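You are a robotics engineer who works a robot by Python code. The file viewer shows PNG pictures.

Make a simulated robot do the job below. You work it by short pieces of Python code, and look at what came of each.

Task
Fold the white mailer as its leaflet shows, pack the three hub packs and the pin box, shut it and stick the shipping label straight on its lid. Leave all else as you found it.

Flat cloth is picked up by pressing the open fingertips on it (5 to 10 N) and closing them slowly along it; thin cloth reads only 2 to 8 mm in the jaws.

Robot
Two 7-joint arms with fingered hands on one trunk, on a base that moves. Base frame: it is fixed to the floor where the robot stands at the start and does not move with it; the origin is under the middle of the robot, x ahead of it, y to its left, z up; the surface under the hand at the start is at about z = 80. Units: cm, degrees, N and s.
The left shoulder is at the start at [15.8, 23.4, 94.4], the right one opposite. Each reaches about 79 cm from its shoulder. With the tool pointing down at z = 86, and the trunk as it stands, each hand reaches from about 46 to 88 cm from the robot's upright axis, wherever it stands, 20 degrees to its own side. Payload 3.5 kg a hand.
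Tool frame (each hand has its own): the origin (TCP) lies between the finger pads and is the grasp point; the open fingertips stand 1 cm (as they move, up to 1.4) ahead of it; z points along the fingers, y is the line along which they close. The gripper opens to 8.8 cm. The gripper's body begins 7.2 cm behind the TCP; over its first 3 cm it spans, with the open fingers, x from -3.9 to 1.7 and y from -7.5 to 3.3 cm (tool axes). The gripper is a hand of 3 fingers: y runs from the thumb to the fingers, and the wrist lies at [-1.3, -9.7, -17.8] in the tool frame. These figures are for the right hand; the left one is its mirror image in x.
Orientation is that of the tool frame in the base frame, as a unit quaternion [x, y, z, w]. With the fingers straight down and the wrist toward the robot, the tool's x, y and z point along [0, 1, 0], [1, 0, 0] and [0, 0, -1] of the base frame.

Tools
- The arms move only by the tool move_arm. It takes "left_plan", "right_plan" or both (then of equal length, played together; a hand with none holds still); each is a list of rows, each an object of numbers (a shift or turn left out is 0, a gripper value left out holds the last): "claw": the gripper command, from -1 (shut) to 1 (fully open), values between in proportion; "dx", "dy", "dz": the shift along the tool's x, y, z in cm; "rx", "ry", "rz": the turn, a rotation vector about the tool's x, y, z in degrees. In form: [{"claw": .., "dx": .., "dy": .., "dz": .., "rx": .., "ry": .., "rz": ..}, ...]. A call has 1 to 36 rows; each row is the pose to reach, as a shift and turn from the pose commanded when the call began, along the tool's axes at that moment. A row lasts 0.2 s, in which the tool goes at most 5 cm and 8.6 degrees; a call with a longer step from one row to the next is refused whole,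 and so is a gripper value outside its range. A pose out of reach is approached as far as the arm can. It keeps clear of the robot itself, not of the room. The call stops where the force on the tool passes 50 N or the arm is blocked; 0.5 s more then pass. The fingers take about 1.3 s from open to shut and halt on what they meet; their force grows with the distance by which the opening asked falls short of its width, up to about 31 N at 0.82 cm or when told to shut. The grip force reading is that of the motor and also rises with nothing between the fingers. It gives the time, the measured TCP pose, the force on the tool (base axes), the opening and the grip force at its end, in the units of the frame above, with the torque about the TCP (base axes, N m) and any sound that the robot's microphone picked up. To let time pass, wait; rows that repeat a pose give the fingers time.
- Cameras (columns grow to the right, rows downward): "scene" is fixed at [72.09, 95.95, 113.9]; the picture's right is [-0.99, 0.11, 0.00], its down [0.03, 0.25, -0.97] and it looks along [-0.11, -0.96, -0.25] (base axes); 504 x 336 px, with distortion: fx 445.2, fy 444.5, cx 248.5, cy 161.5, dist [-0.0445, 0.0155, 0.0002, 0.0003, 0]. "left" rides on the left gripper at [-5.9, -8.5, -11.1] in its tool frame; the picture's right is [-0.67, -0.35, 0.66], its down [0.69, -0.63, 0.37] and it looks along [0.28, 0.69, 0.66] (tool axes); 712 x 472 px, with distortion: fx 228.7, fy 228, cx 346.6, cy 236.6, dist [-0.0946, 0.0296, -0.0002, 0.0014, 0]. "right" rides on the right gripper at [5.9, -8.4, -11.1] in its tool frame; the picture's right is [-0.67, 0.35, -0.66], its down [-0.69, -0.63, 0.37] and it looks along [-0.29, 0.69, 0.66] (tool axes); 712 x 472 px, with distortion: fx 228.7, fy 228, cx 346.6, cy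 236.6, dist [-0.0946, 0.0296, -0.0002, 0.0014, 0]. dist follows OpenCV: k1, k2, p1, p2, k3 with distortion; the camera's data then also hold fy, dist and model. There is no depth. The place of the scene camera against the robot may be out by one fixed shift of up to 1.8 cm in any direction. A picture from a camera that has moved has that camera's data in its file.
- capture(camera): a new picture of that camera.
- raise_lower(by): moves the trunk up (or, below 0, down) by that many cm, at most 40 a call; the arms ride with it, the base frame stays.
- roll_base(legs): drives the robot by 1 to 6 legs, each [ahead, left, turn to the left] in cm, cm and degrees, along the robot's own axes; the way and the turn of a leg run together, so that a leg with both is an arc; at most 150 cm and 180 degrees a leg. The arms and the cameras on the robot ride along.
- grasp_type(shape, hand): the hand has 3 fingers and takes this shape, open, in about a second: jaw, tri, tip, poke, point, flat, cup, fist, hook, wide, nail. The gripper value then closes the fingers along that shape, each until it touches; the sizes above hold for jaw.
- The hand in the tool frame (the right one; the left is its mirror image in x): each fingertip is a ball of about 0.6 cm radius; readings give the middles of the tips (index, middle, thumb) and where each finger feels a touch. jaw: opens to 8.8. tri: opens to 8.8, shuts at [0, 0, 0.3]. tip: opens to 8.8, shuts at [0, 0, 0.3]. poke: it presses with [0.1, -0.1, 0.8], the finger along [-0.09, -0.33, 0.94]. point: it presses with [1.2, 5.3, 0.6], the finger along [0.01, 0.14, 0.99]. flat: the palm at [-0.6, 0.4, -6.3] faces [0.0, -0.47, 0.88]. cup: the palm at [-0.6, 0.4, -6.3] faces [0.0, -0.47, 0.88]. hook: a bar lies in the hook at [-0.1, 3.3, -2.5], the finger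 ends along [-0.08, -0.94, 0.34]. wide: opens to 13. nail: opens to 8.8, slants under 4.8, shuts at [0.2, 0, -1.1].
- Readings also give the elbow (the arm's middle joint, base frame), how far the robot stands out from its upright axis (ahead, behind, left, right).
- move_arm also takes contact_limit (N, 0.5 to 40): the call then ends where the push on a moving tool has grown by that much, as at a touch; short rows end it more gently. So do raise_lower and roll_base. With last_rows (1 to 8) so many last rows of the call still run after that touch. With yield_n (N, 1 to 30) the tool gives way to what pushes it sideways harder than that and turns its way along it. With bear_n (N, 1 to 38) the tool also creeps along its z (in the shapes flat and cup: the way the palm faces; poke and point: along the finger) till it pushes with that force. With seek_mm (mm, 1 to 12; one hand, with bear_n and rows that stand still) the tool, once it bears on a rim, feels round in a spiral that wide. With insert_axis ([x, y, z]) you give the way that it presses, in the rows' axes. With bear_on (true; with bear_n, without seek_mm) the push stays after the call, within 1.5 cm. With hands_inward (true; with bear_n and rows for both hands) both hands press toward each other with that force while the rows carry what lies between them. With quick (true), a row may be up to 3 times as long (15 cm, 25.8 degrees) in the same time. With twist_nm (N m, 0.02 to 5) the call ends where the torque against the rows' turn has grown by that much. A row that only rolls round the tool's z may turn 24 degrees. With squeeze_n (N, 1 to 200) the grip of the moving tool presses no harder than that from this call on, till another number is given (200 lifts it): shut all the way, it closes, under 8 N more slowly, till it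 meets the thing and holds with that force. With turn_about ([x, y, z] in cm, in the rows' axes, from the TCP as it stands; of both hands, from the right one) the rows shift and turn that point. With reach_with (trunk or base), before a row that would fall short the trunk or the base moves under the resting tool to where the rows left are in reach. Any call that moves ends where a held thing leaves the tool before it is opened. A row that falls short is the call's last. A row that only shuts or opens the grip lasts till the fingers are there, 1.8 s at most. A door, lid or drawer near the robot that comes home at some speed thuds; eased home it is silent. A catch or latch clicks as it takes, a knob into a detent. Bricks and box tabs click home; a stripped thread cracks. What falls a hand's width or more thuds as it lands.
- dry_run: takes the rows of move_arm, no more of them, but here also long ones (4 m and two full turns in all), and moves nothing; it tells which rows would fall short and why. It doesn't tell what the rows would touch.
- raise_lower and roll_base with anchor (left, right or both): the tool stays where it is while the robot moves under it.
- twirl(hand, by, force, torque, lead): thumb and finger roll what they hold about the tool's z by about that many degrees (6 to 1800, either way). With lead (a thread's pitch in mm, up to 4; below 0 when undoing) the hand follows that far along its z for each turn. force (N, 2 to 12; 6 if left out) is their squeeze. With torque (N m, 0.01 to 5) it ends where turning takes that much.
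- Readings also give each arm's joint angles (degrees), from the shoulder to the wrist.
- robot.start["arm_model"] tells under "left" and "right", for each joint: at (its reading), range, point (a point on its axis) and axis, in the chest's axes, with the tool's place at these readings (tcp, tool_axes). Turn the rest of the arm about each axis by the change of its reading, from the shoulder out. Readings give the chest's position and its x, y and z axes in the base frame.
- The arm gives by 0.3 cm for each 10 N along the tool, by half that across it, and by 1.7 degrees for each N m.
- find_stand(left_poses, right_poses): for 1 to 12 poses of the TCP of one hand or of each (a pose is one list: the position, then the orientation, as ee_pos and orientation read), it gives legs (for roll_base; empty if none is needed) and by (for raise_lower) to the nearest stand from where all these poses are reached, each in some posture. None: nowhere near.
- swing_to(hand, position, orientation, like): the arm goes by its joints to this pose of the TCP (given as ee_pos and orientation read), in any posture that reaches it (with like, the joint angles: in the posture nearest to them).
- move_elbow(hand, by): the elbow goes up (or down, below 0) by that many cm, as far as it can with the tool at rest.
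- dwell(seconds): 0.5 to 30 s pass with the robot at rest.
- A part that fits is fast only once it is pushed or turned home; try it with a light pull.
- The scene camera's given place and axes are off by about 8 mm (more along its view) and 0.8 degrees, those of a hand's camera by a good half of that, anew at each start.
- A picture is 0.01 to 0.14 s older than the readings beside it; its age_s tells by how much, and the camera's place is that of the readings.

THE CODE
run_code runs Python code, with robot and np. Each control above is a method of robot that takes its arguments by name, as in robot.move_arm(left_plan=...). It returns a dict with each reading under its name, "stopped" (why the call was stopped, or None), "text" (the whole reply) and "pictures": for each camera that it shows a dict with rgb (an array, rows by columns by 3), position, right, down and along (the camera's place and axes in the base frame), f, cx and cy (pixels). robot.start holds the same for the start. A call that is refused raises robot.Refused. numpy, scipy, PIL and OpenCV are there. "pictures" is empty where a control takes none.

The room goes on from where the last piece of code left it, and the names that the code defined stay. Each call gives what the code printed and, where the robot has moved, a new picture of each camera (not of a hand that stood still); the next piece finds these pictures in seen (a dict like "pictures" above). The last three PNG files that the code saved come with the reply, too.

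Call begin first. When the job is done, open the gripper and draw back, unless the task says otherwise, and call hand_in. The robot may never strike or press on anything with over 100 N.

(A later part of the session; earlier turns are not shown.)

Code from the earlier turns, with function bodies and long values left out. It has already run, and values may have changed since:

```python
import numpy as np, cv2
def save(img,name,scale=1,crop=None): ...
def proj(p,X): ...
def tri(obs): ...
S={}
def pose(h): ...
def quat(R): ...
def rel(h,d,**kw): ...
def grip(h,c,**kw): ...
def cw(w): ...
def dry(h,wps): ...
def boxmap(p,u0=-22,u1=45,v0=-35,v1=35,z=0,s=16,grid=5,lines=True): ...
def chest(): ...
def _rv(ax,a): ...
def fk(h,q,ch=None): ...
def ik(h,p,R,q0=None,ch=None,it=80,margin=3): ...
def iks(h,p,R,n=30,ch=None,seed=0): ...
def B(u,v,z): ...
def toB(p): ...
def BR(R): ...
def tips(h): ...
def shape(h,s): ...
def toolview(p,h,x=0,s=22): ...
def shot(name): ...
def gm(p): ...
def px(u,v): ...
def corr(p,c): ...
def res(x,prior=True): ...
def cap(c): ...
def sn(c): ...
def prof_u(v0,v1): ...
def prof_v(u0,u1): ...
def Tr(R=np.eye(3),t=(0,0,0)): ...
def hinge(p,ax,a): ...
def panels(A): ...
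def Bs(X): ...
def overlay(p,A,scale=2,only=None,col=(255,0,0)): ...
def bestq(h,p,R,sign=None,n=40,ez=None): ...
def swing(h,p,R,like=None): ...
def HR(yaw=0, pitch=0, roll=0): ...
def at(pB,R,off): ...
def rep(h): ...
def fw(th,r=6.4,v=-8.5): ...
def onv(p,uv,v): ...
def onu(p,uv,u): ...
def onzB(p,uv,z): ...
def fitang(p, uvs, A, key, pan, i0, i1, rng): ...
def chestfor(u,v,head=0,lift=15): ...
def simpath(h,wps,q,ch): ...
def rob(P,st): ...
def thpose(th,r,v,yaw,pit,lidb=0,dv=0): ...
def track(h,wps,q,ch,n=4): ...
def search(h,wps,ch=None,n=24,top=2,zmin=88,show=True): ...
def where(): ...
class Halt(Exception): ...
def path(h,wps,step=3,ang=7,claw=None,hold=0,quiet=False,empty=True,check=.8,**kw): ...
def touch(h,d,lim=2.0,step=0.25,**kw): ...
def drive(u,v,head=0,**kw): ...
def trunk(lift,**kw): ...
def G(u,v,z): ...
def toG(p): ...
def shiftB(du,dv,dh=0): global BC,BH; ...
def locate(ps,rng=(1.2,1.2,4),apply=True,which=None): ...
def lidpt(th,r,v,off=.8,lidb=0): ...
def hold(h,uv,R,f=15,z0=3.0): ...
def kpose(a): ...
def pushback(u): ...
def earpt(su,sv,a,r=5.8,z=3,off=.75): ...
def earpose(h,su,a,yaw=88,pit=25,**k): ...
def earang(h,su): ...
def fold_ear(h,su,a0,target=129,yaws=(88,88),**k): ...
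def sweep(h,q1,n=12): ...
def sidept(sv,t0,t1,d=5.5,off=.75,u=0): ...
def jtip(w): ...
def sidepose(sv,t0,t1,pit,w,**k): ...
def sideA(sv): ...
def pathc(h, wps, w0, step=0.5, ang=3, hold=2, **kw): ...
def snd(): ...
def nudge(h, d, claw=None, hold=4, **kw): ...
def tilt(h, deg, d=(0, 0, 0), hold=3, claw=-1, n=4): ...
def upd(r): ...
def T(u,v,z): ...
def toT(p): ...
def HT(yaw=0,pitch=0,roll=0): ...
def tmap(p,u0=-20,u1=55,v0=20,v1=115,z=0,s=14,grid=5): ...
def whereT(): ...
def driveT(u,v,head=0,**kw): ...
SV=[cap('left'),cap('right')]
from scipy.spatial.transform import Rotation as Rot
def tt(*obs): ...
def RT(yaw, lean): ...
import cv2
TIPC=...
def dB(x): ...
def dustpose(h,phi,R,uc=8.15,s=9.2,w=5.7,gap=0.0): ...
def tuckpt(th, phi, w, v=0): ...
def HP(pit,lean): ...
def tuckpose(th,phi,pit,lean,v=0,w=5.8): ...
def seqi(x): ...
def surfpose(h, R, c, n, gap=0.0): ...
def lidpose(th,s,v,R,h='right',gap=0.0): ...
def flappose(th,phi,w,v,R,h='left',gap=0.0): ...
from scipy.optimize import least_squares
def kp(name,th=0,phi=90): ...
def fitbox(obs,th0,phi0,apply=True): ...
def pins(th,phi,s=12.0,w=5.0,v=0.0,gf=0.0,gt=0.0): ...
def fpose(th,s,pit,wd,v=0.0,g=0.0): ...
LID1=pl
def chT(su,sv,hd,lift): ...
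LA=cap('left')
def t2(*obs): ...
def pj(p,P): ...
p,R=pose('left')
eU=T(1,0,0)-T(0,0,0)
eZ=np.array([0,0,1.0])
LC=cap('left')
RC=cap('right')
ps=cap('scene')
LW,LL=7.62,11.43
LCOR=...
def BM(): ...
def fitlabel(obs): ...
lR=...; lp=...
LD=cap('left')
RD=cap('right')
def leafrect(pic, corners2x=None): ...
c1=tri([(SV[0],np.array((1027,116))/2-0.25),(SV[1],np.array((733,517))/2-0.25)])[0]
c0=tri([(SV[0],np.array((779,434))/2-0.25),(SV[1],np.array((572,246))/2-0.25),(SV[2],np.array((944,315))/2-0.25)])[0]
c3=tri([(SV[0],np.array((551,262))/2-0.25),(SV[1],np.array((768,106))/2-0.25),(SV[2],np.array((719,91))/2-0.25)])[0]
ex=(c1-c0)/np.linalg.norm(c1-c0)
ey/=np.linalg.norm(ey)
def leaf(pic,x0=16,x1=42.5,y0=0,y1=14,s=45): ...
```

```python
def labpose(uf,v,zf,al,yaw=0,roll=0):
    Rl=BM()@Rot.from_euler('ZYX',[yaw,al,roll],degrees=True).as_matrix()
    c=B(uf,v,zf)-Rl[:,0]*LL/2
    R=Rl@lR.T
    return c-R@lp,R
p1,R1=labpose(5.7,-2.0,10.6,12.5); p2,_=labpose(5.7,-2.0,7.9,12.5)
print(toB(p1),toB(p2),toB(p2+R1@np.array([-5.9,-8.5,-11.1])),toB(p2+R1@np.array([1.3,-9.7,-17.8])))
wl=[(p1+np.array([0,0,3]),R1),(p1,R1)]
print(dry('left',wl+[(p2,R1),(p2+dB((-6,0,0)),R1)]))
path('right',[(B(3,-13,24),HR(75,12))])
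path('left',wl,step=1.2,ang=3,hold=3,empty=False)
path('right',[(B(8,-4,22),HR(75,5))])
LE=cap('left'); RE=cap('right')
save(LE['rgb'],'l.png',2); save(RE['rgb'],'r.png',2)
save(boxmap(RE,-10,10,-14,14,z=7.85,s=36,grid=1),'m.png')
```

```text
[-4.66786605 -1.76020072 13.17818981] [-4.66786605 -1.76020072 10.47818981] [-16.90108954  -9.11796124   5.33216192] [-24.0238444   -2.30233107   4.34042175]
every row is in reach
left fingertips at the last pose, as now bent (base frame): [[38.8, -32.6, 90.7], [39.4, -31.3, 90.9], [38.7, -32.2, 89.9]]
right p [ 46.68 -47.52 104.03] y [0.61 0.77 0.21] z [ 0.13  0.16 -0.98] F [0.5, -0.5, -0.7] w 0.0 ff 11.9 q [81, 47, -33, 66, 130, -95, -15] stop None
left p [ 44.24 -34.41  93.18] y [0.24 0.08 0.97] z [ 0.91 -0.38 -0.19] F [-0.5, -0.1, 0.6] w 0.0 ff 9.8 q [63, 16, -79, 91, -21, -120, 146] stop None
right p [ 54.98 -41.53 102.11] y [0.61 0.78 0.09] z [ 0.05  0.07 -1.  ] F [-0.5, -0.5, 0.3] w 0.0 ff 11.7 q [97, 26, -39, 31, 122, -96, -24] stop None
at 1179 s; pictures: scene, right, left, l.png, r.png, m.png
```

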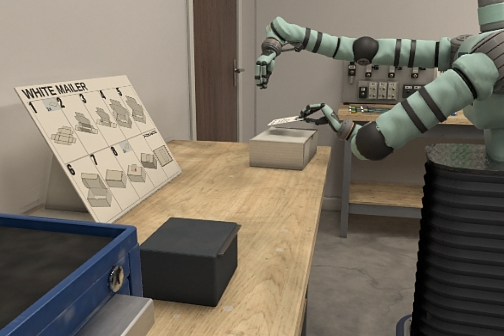

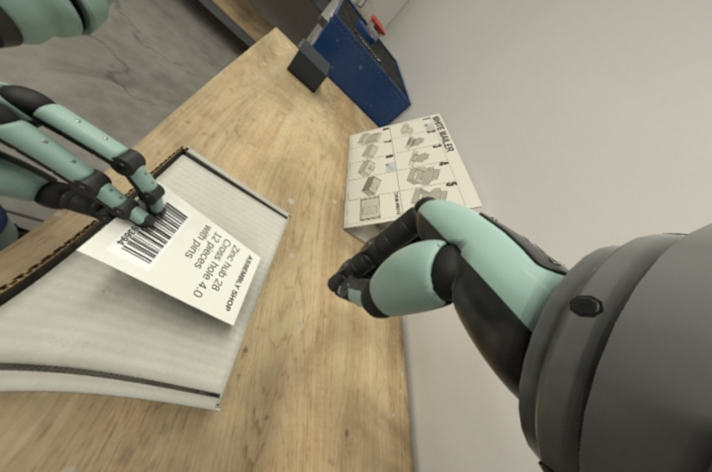

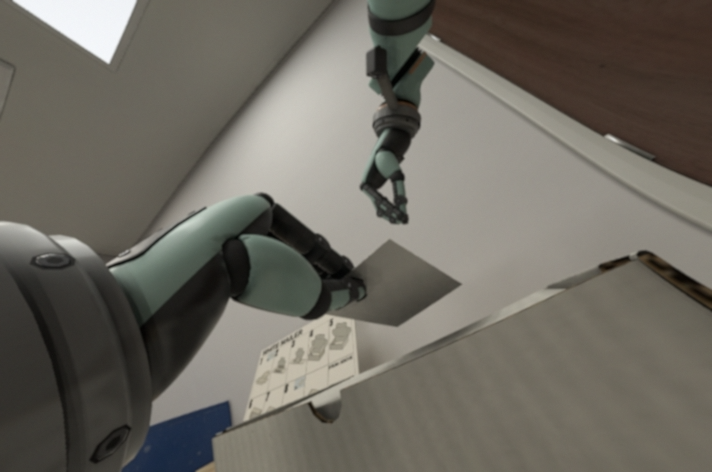

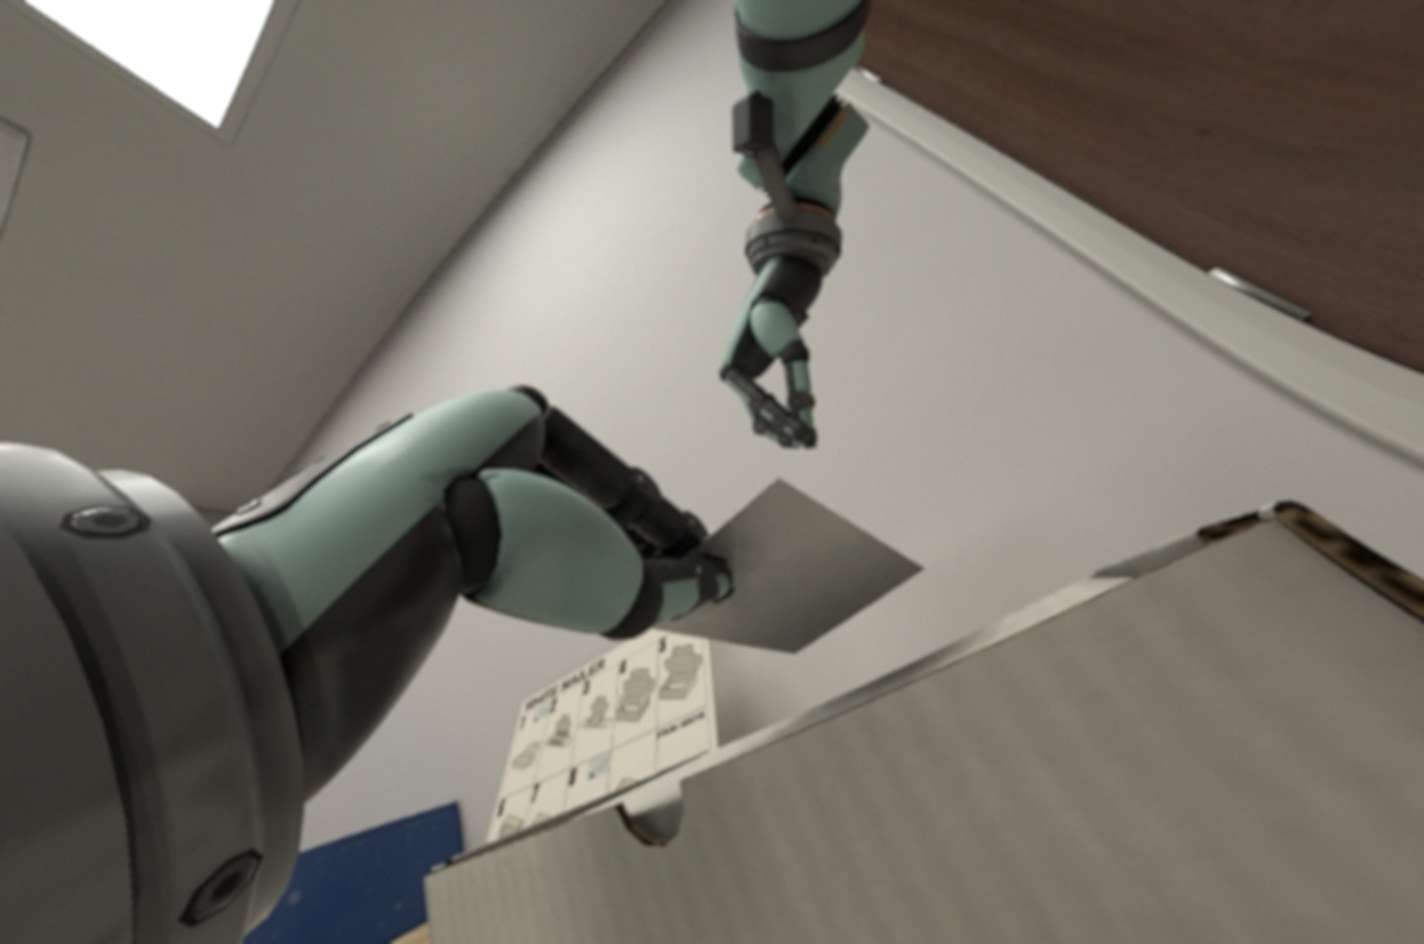

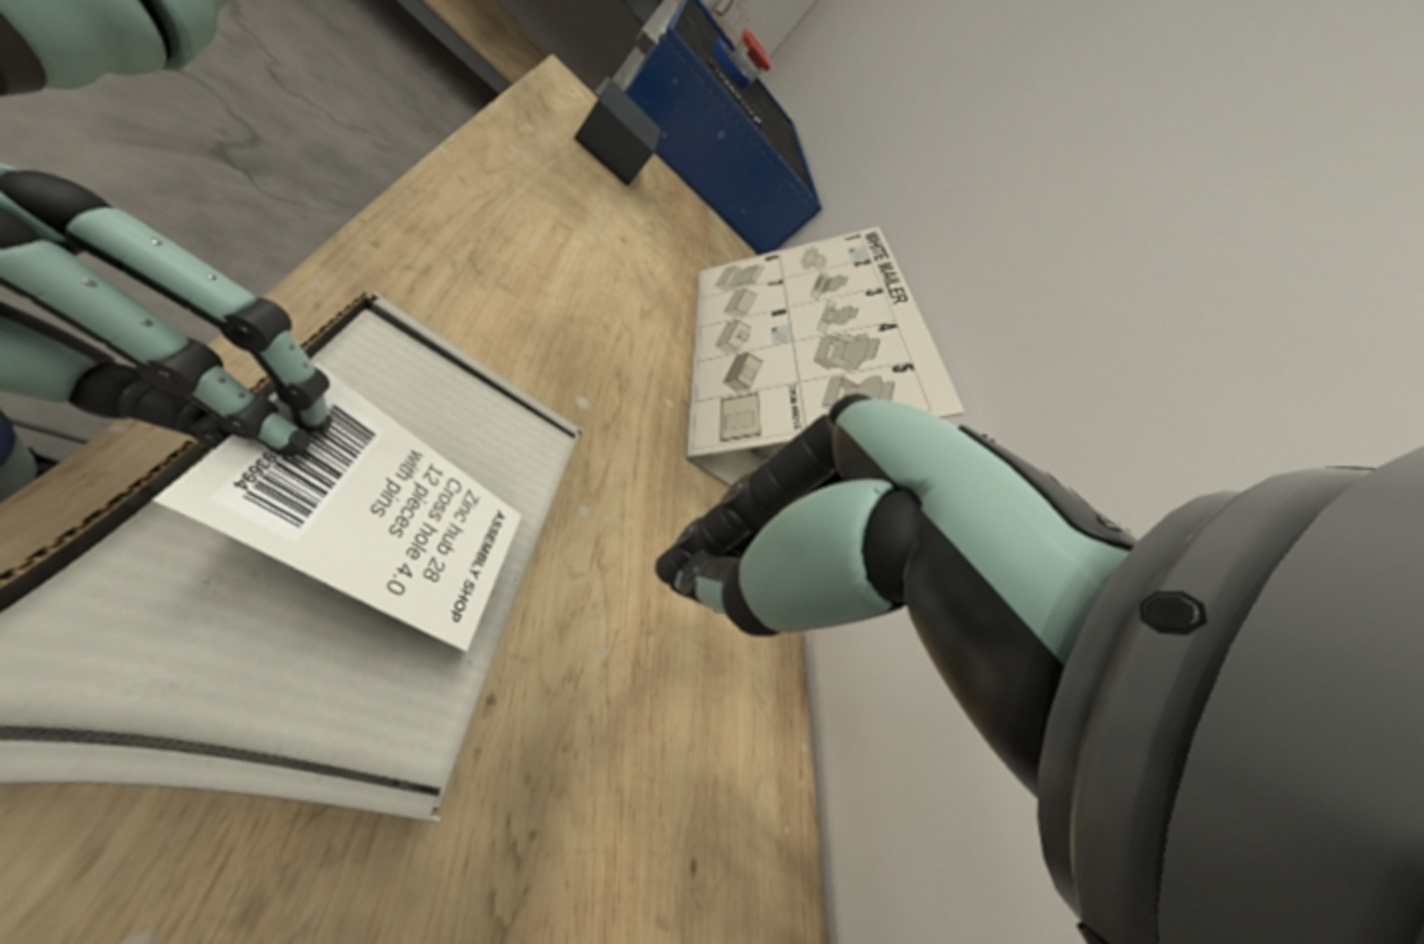

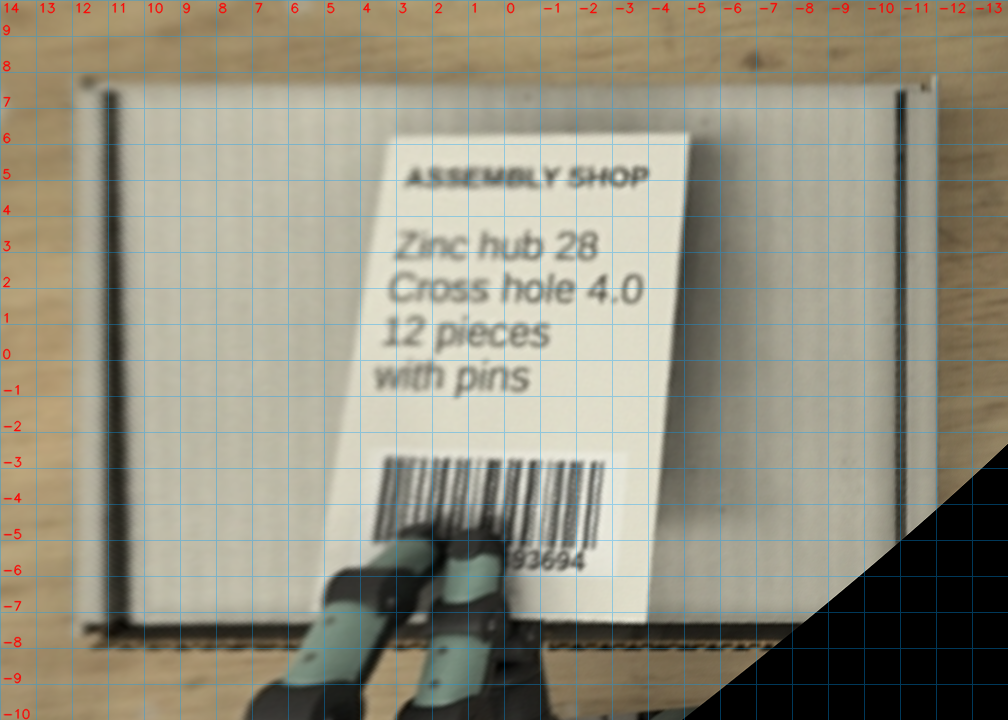

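```python
lp,lR=fitlabel([(LE,'NR',(779,478)),(LE,'FR',(923,568)),(LE,'FL',(794,654)),(RE,'NR',(154,497)),(RE,'FR',(466,651)),(RE,'FL',(521,511))])
print(lp.round(2),lR.round(3))
p1,R1=labpose(5.7,-2.0,8.35,13)
path('left',[(p1,R1)],step=0.3,ang=1,hold=3,empty=False,contact_limit=3)
print(toB(pose('left')[0]),toB(p1),[toB(t).round(2) for t in tips('left')])
LE=cap('left'); RE=cap('right')
save(LE['rgb'],'l.png',2); save(RE['rgb'],'r.png',2)
ps=cap('scene'); save(ps['rgb'][90:180,235:365],'s.png',8)
```

```text
label B [-0.07 -1.9  11.99] yaw,pitch,roll [-1.4 11.9 -4.3] res 1.23
[-0.07 -0.31  4.66] [[-0.03   0.995 -0.096]
 [-0.016  0.095  0.995]
 [ 0.999  0.032  0.013]]
left p [ 44.17 -34.74  91.04] y [0.23 0.01 0.97] z [ 0.91 -0.35 -0.21] F [0.0, -0.4, -0.1] w 0.0 ff 9.8 q [63, 15, -82, 87, -20, -120, 145] stop None
[-4.51457536 -2.17918638 11.04      ] [-4.35548487 -2.04741281 10.92096971] [array([-4.13, -2.6 , 11.25]), array([-4.3 , -1.23, 11.31]), array([-4.48, -2.36, 10.39])]
at 1182 s; pictures: scene, left, l.png, r.png, s.png
```

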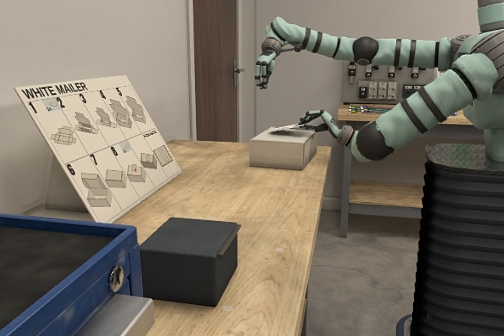

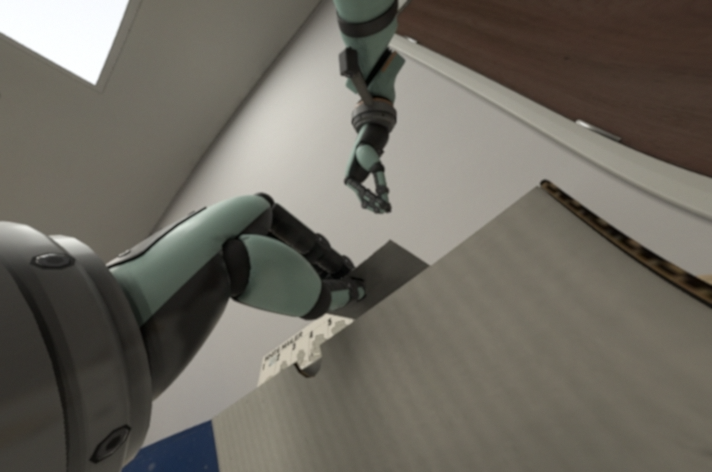

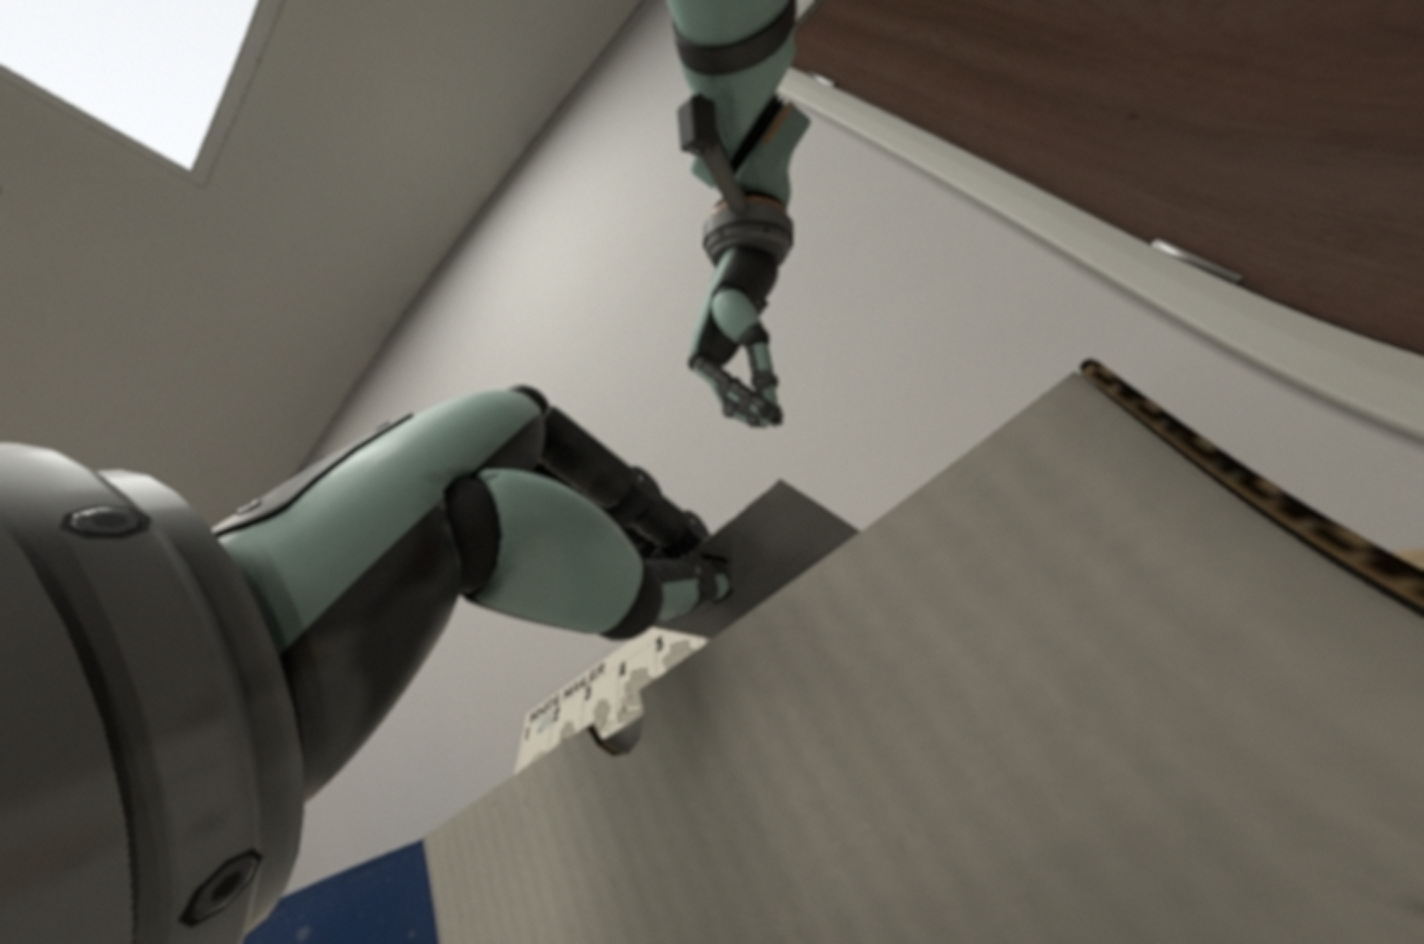

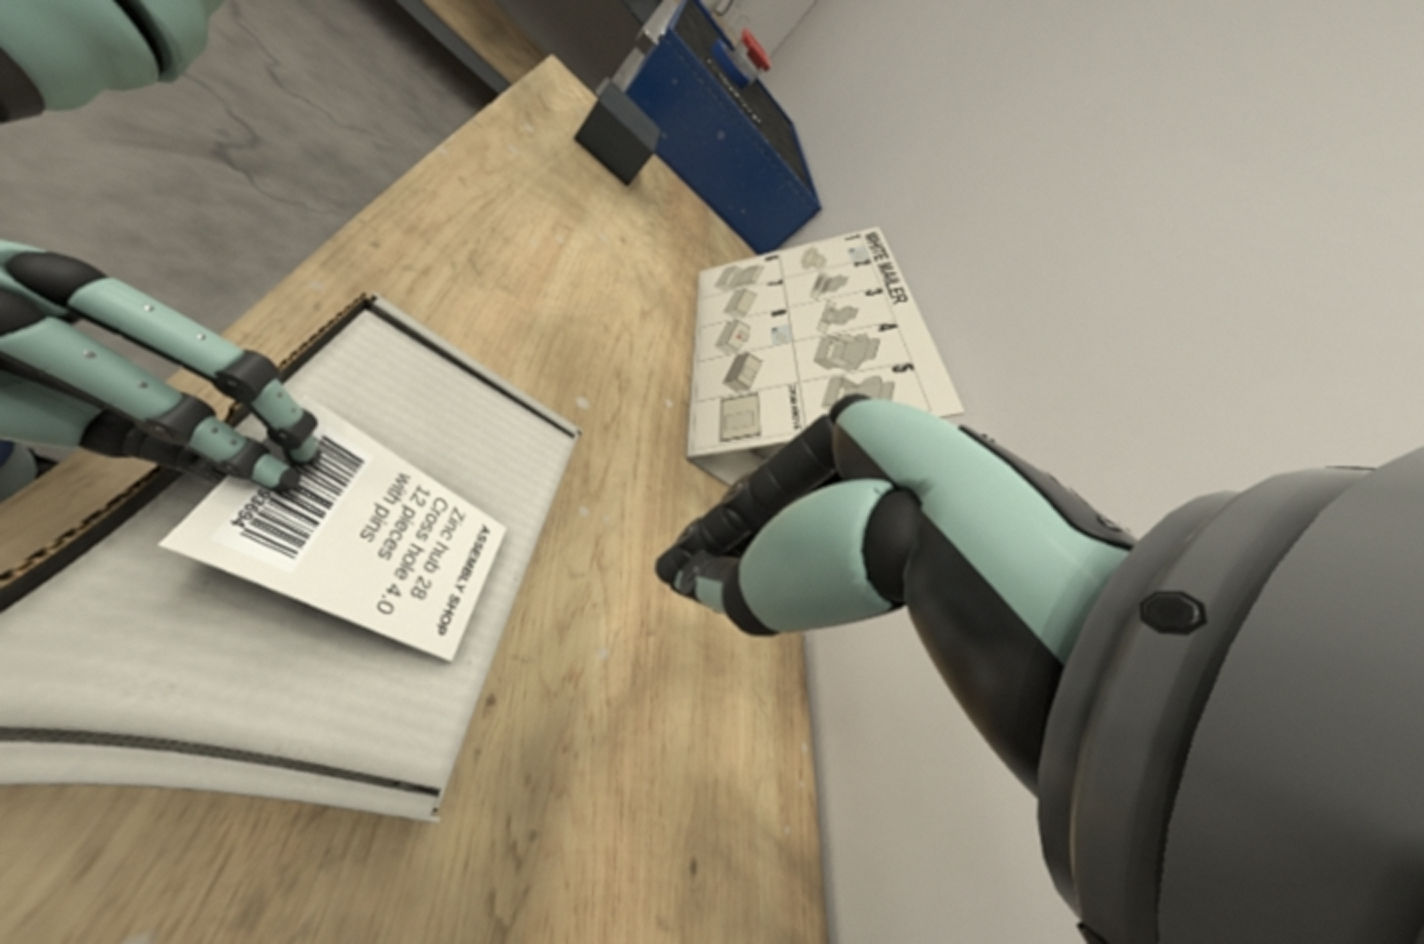

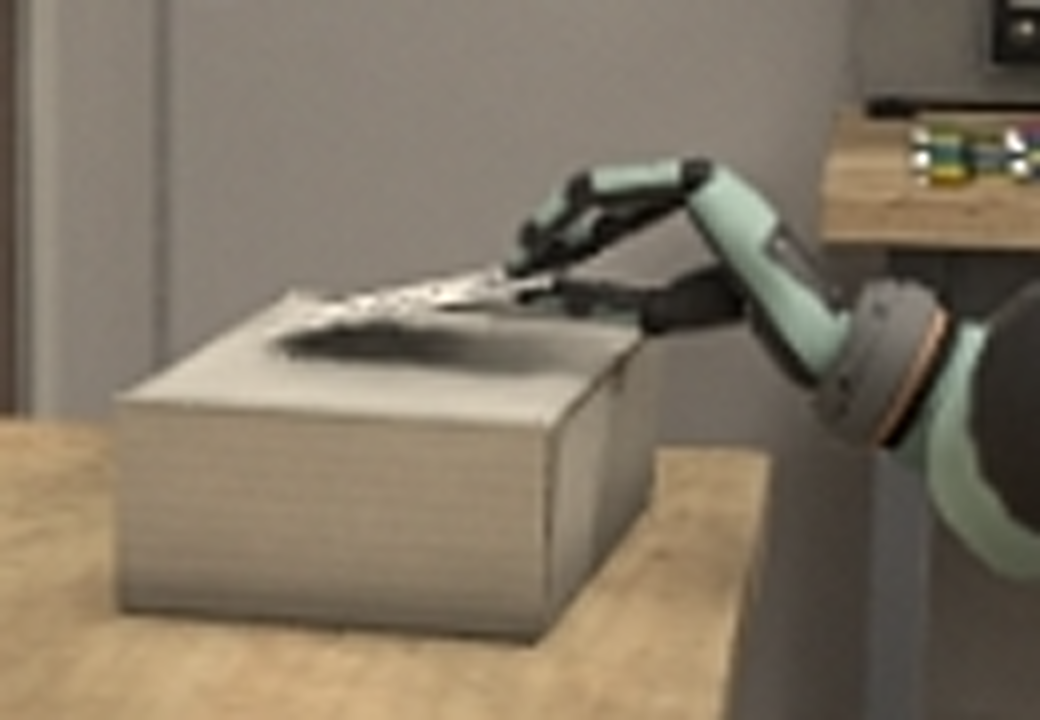

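```python
lp2,lR2=fitlabel([(LE,'NR',(780,479)),(RE,'NR',(160,545)),(RE,'FR',(452,661)),(RE,'FL',(506,527))])
print(lp2.round(2),lR2.round(3))
p,R=pose('left')
for n in LCOR: print(n,toB(p+R@(lp+lR@LCOR[n])).round(2), (np.array(proj(RE,p+R@(lp+lR@LCOR[n])))*2+0.5).round(0))
p1,R1=labpose(5.7,-2.0,8.1,11)
path('left',[(p1,R1)],step=0.15,ang=0.5,hold=4,empty=False,contact_limit=2.5)
print(toB(pose('left')[0]),toB(p1),[toB(t).round(2) for t in tips('left')],S['left_mean force'])
LE=cap('left'); RE=cap('right')
p,R=pose('left')
for n in LCOR: print(n,toB(p+R@(lp+lR@LCOR[n])).round(2), (np.array(proj(RE,p+R@(lp+lR@LCOR[n])))*2+0.5).round(0))
save(RE['rgb'],'r.png',2)
save(boxmap(RE,-10,10,-14,14,z=7.95,s=36,grid=1),'m.png')
ps=cap('scene'); save(ps['rgb'][90:180,235:365],'s.png',8)
```

```text
label B [ 0.15 -2.13  9.6 ] yaw,pitch,roll [ 1.3 14.4  0.7] res 0.31
[-0.09 -0.43  4.87] [[-0.012  0.994 -0.105]
 [-0.039  0.104  0.994]
 [ 0.999  0.016  0.037]]
NR [-5.57 -5.95 11.04] [152. 537.]
FR [ 5.56 -5.88  8.46] [450. 659.]
FL [5.51 1.74 8.46] [506. 526.]
NL [-5.62  1.67 11.04] [305. 390.]
left p [ 44.33 -34.75  90.29] y [0.19 0.02 0.98] z [ 0.92 -0.35 -0.18] F [0.0, 0.7, -0.7] w 0.0 ff 10.1 q [62, 14, -83, 84, -23, -120, 148] stop None
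[-4.36346584 -2.12565215 10.29      ] [-4.43908489 -2.04741281 10.31847218] [array([-3.98, -2.55, 10.51]), array([-4.15, -1.18, 10.57]), array([-4.28, -2.29,  9.79])] [0.07, -0.03, 0.06]
NR [-5.44 -5.89 10.23] [162. 545.]
FR [ 5.79 -5.85  8.07] [452. 662.]
FL [5.77 1.77 8.12] [508. 530.]
NL [-5.45  1.73 10.27] [308. 400.]
at 1184 s; pictures: scene, left, r.png, m.png, s.png
```

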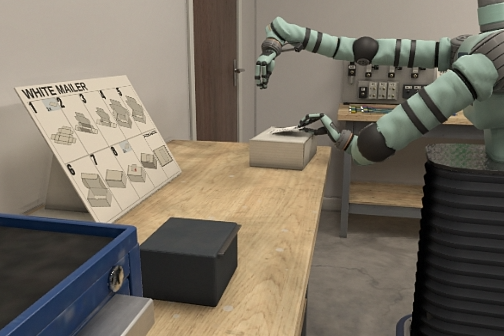

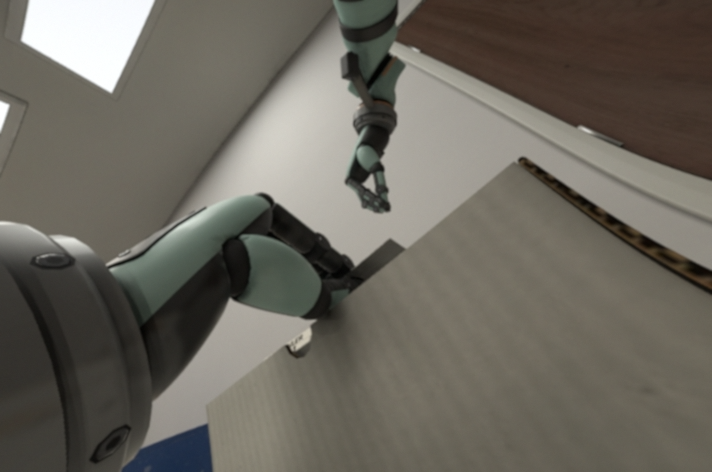

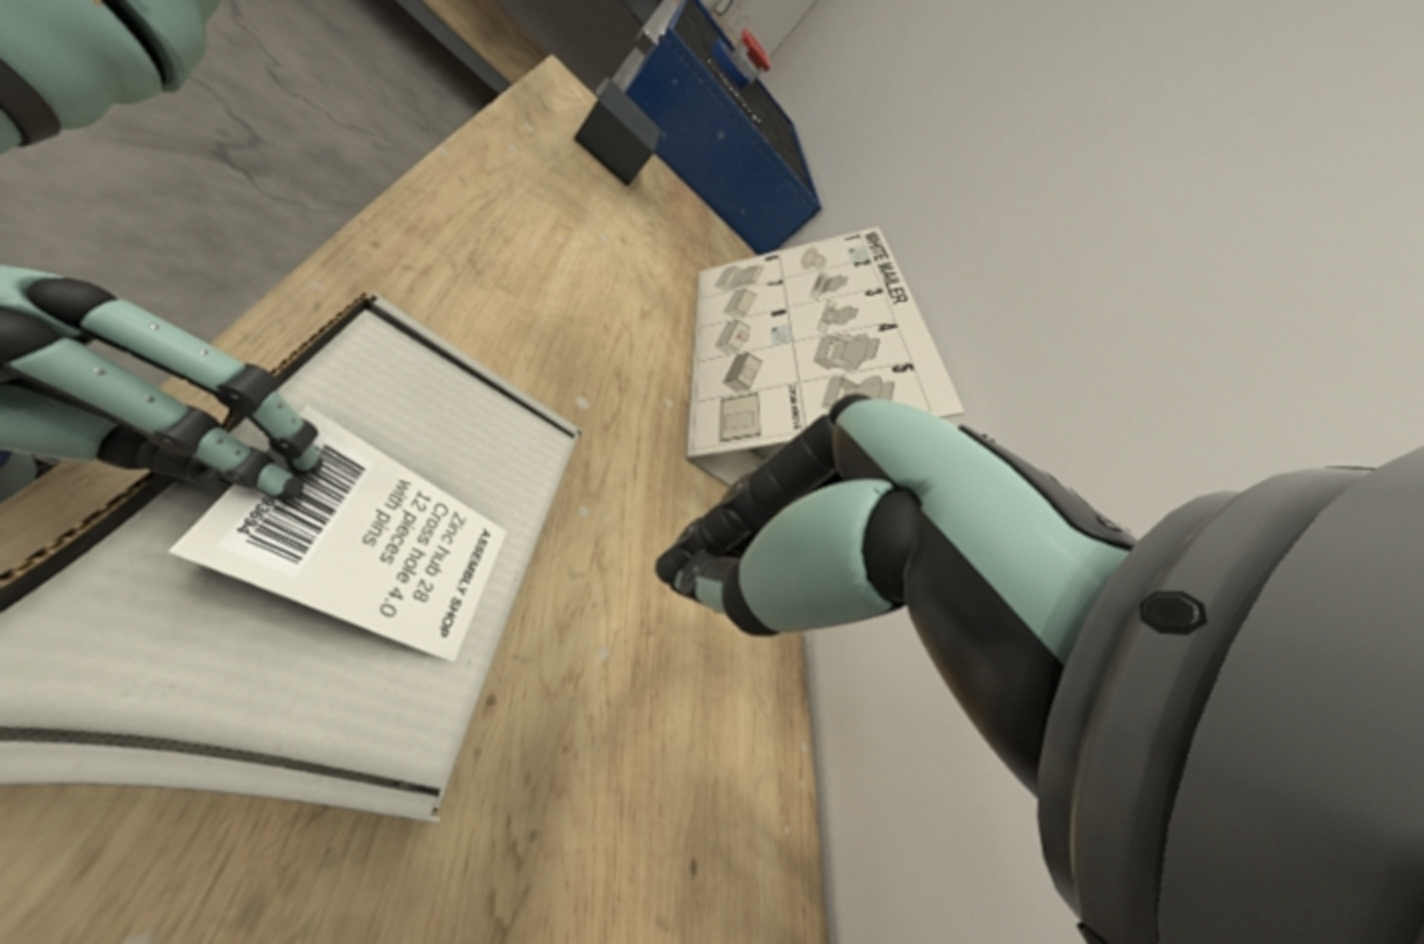

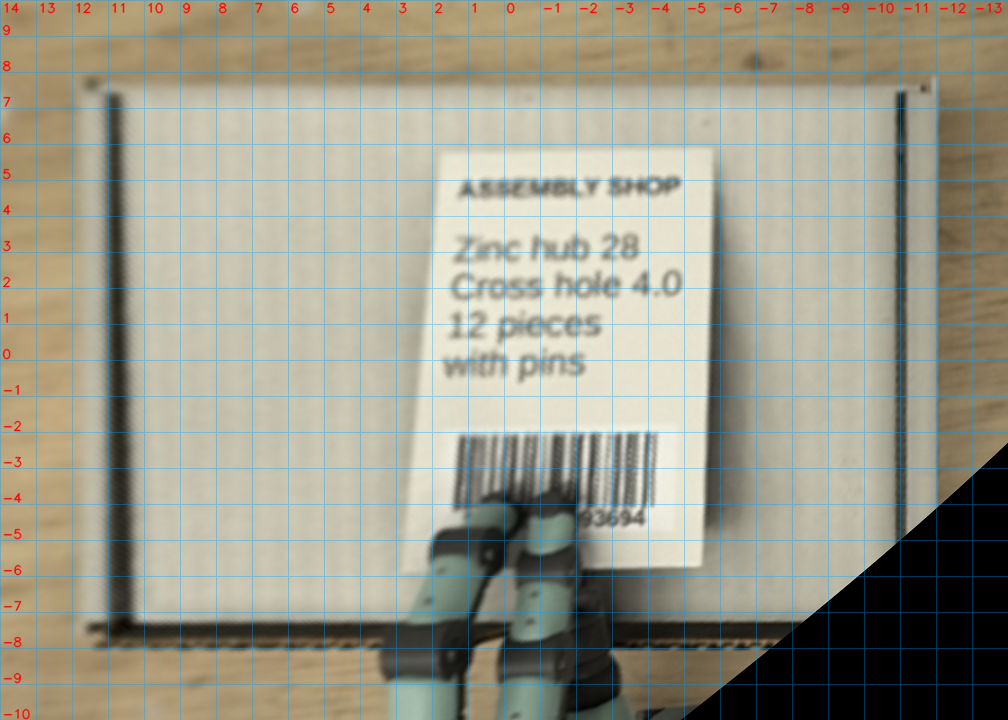

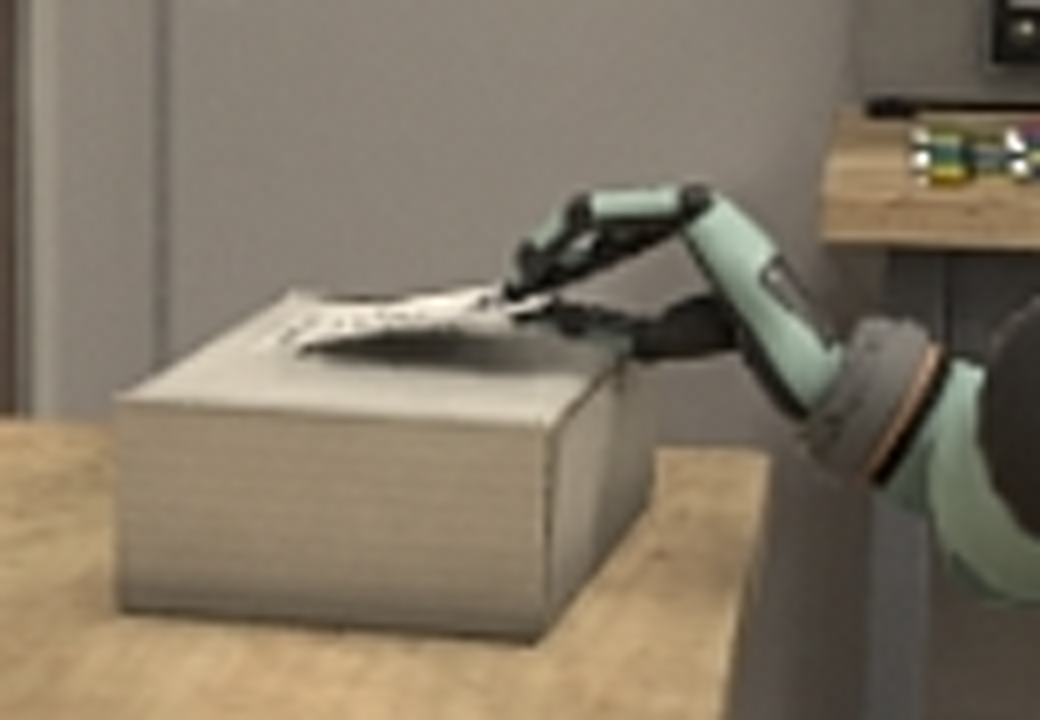

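```python
p1,R1=labpose(5.62,-2.0,8.2,11,yaw=-0.8); p2,_=labpose(5.62,-2.0,7.95,11,yaw=-0.8)
path('left',[(p1,R1)],step=0.15,ang=0.4,hold=3,empty=False)
path('left',[(p2,R1)],step=0.1,hold=4,empty=False,contact_limit=2.5)
print(S['left_mean force'])
RE=cap('right'); save(boxmap(RE,-10,10,-14,14,z=7.95,s=36,grid=1),'m.png')
RQ=HR(72,22)
p,R=pose('right'); TIPC['right']=(tips('right')-p)@R
pq=surfpose('right',RQ,B(4.5,-2.0,8.0),eZ,gap=1.2); print(toB(pq))
print(dry('right',[(pq+eZ*4,RQ),(pq-eZ*1.5,RQ)]))
path('right',[(pq+eZ*4,RQ)],step=1.5)
path('right',[(pq,RQ)],step=0.6,hold=3)
print([toB(t).round(2) for t in tips('right')])
save(cap('right')['rgb'],'r.png',2)
```

```text
left p [ 44.37 -34.4   90.34] y [0.2  0.02 0.98] z [ 0.91 -0.37 -0.18] F [0.6, 0.1, 1.3] w 0.0 ff 10.1 q [62, 16, -83, 86, -23, -120, 148] stop None
left p [ 44.12 -34.41  90.26] y [0.2  0.02 0.98] z [ 0.91 -0.38 -0.17] F [-0.1, -0.8, 1.0] w 0.0 ff 9.4 q [62, 16, -83, 86, -23, -119, 148] stop None
[0.0, -0.13, -0.02]
[ 4.08832648 -2.08752965 10.21027127]
every row is in reach
right fingertips at the last pose, as now bent (base frame): [[52.0, -37.9, 88.3], [53.2, -38.3, 88.3], [52.6, -38.2, 88.6]]
right p [ 52.22 -37.91  94.19] y [0.61 0.7  0.37] z [ 0.25  0.28 -0.93] F [0.1, -0.9, -0.4] w 0.0 ff 11.9 q [70, 33, -33, 68, 112, -70, -24] stop None
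right p [ 52.21 -38.07  89.99] y [0.61 0.7  0.38] z [ 0.24  0.29 -0.93] F [1.0, 0.2, -0.2] w 0.0 ff 11.9 q [67, 31, -34, 65, 112, -68, -30] stop None
[array([ 3.98, -2.04,  9.76]), array([ 5.15, -1.93,  9.73]), array([ 4.58, -2.13, 10.02])]
at 1191 s; pictures: scene, right, m.png, r.png
```

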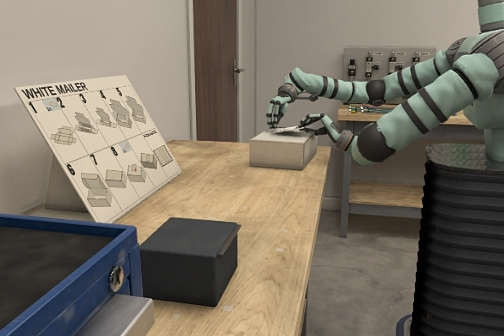

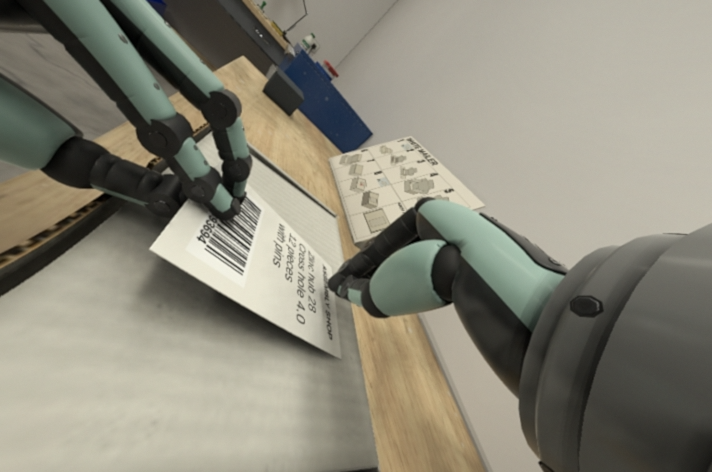

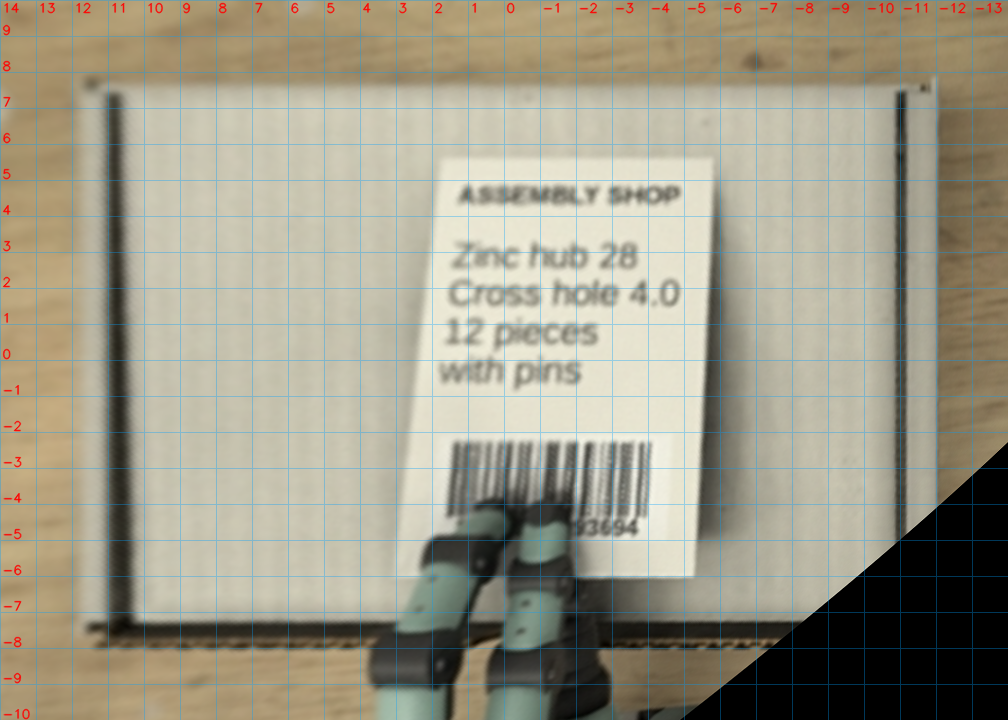

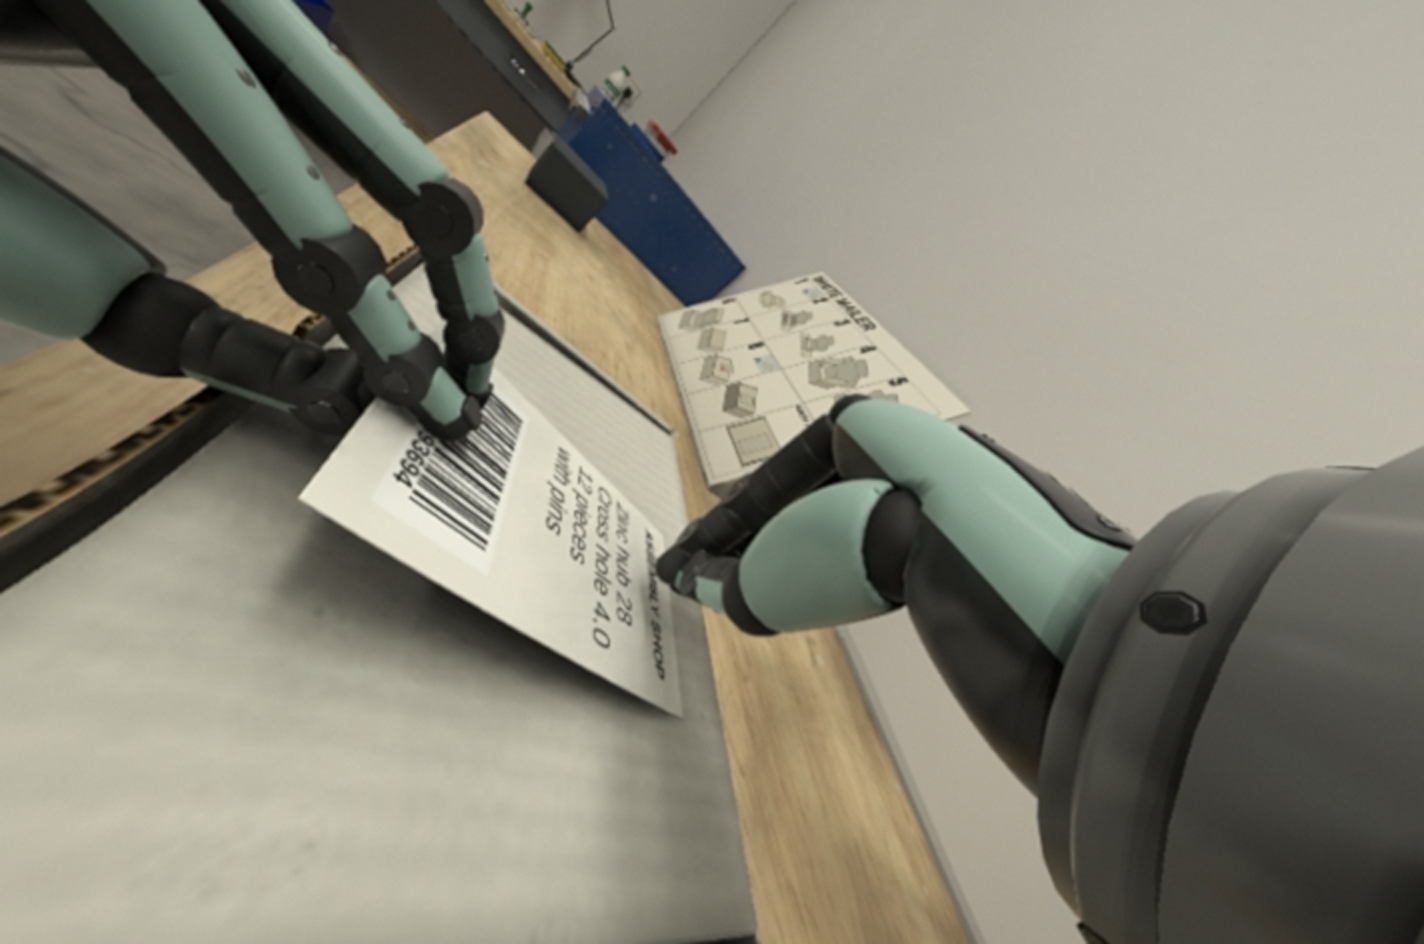

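```python
path('right',[(pq+dB((0.35,-0.1,-0.5)),RQ)],step=0.2,hold=2)
r=robot.move_arm(right_plan=[{}]*8,bear_n=2.5,bear_on=True); upd(r)
print(r['text'][-500:])
print([toB(t).round(2) for t in tips('right')],S.get('right_touch'))
save(cap('right')['rgb'],'r0.png',1.5)
p,R=pose('left')
pathc('left',[(p+eZ*0.25,R,0.7)],0.0,step=0.1,hold=5)
print(S['left_width'],[toB(t).round(2) for t in tips('left')],S['left_mean force'],[toB(t).round(2) for t in tips('right')])
save(cap('right')['rgb'],'r.png',1.5)
ps=cap('scene'); save(ps['rgb'][90:180,235:365],'s.png',8)
```

```text
right p [ 52.34 -38.32  89.81] y [0.61 0.7  0.38] z [ 0.25  0.28 -0.93] F [-0.2, 0.1, 0.9] w 0.0 ff 12.3 q [67, 31, -34, 64, 112, -67, -31] stop None
[-0.87, 0.32, 0.41], [-0.39, 0.09, 0.0]]
right_joint angles: [67.1, 29.7, -33.4, 63.2, 111.9, -67.0, -32.3]
right_elbow: [14.2, -51.94, 98.79]
right joints allow a turn about the tool's z of: [170.0, -30.0]
trunk travel left (down, up): [-19.0, 26.5]
robot x, y, heading: [-5.45, -9.65, -23.2]
stands out: [67.1, 26.4, 31.5, 39.1]
chest position: [-2.8, -10.92, 111.06]
chest axes: [[0.9033, -0.3857, -0.1881], [0.3928, 0.9196, 0.0006], [0.1728, -0.0744, 0.9821]]
stops so far: 1, the hardest at 57 N
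[array([ 4.27, -1.91,  8.9 ]), array([ 5.44, -1.8 ,  8.88]), array([ 4.86, -2.  ,  9.17])] [None, [-1.4, 1.7, -0.19], None]
0.28 [array([-4.12, -2.21, 10.88]), array([-4.16, -0.93, 11.3 ]), array([-4.5 , -1.97,  9.42])] [-0.26, -0.44, 3.28] [array([ 4.26, -1.9 ,  8.88]), array([ 5.43, -1.79,  8.86]), array([ 4.86, -1.99,  9.15])]
at 1196 s; pictures: scene, right, left, r0.png, r.png, s.png
```

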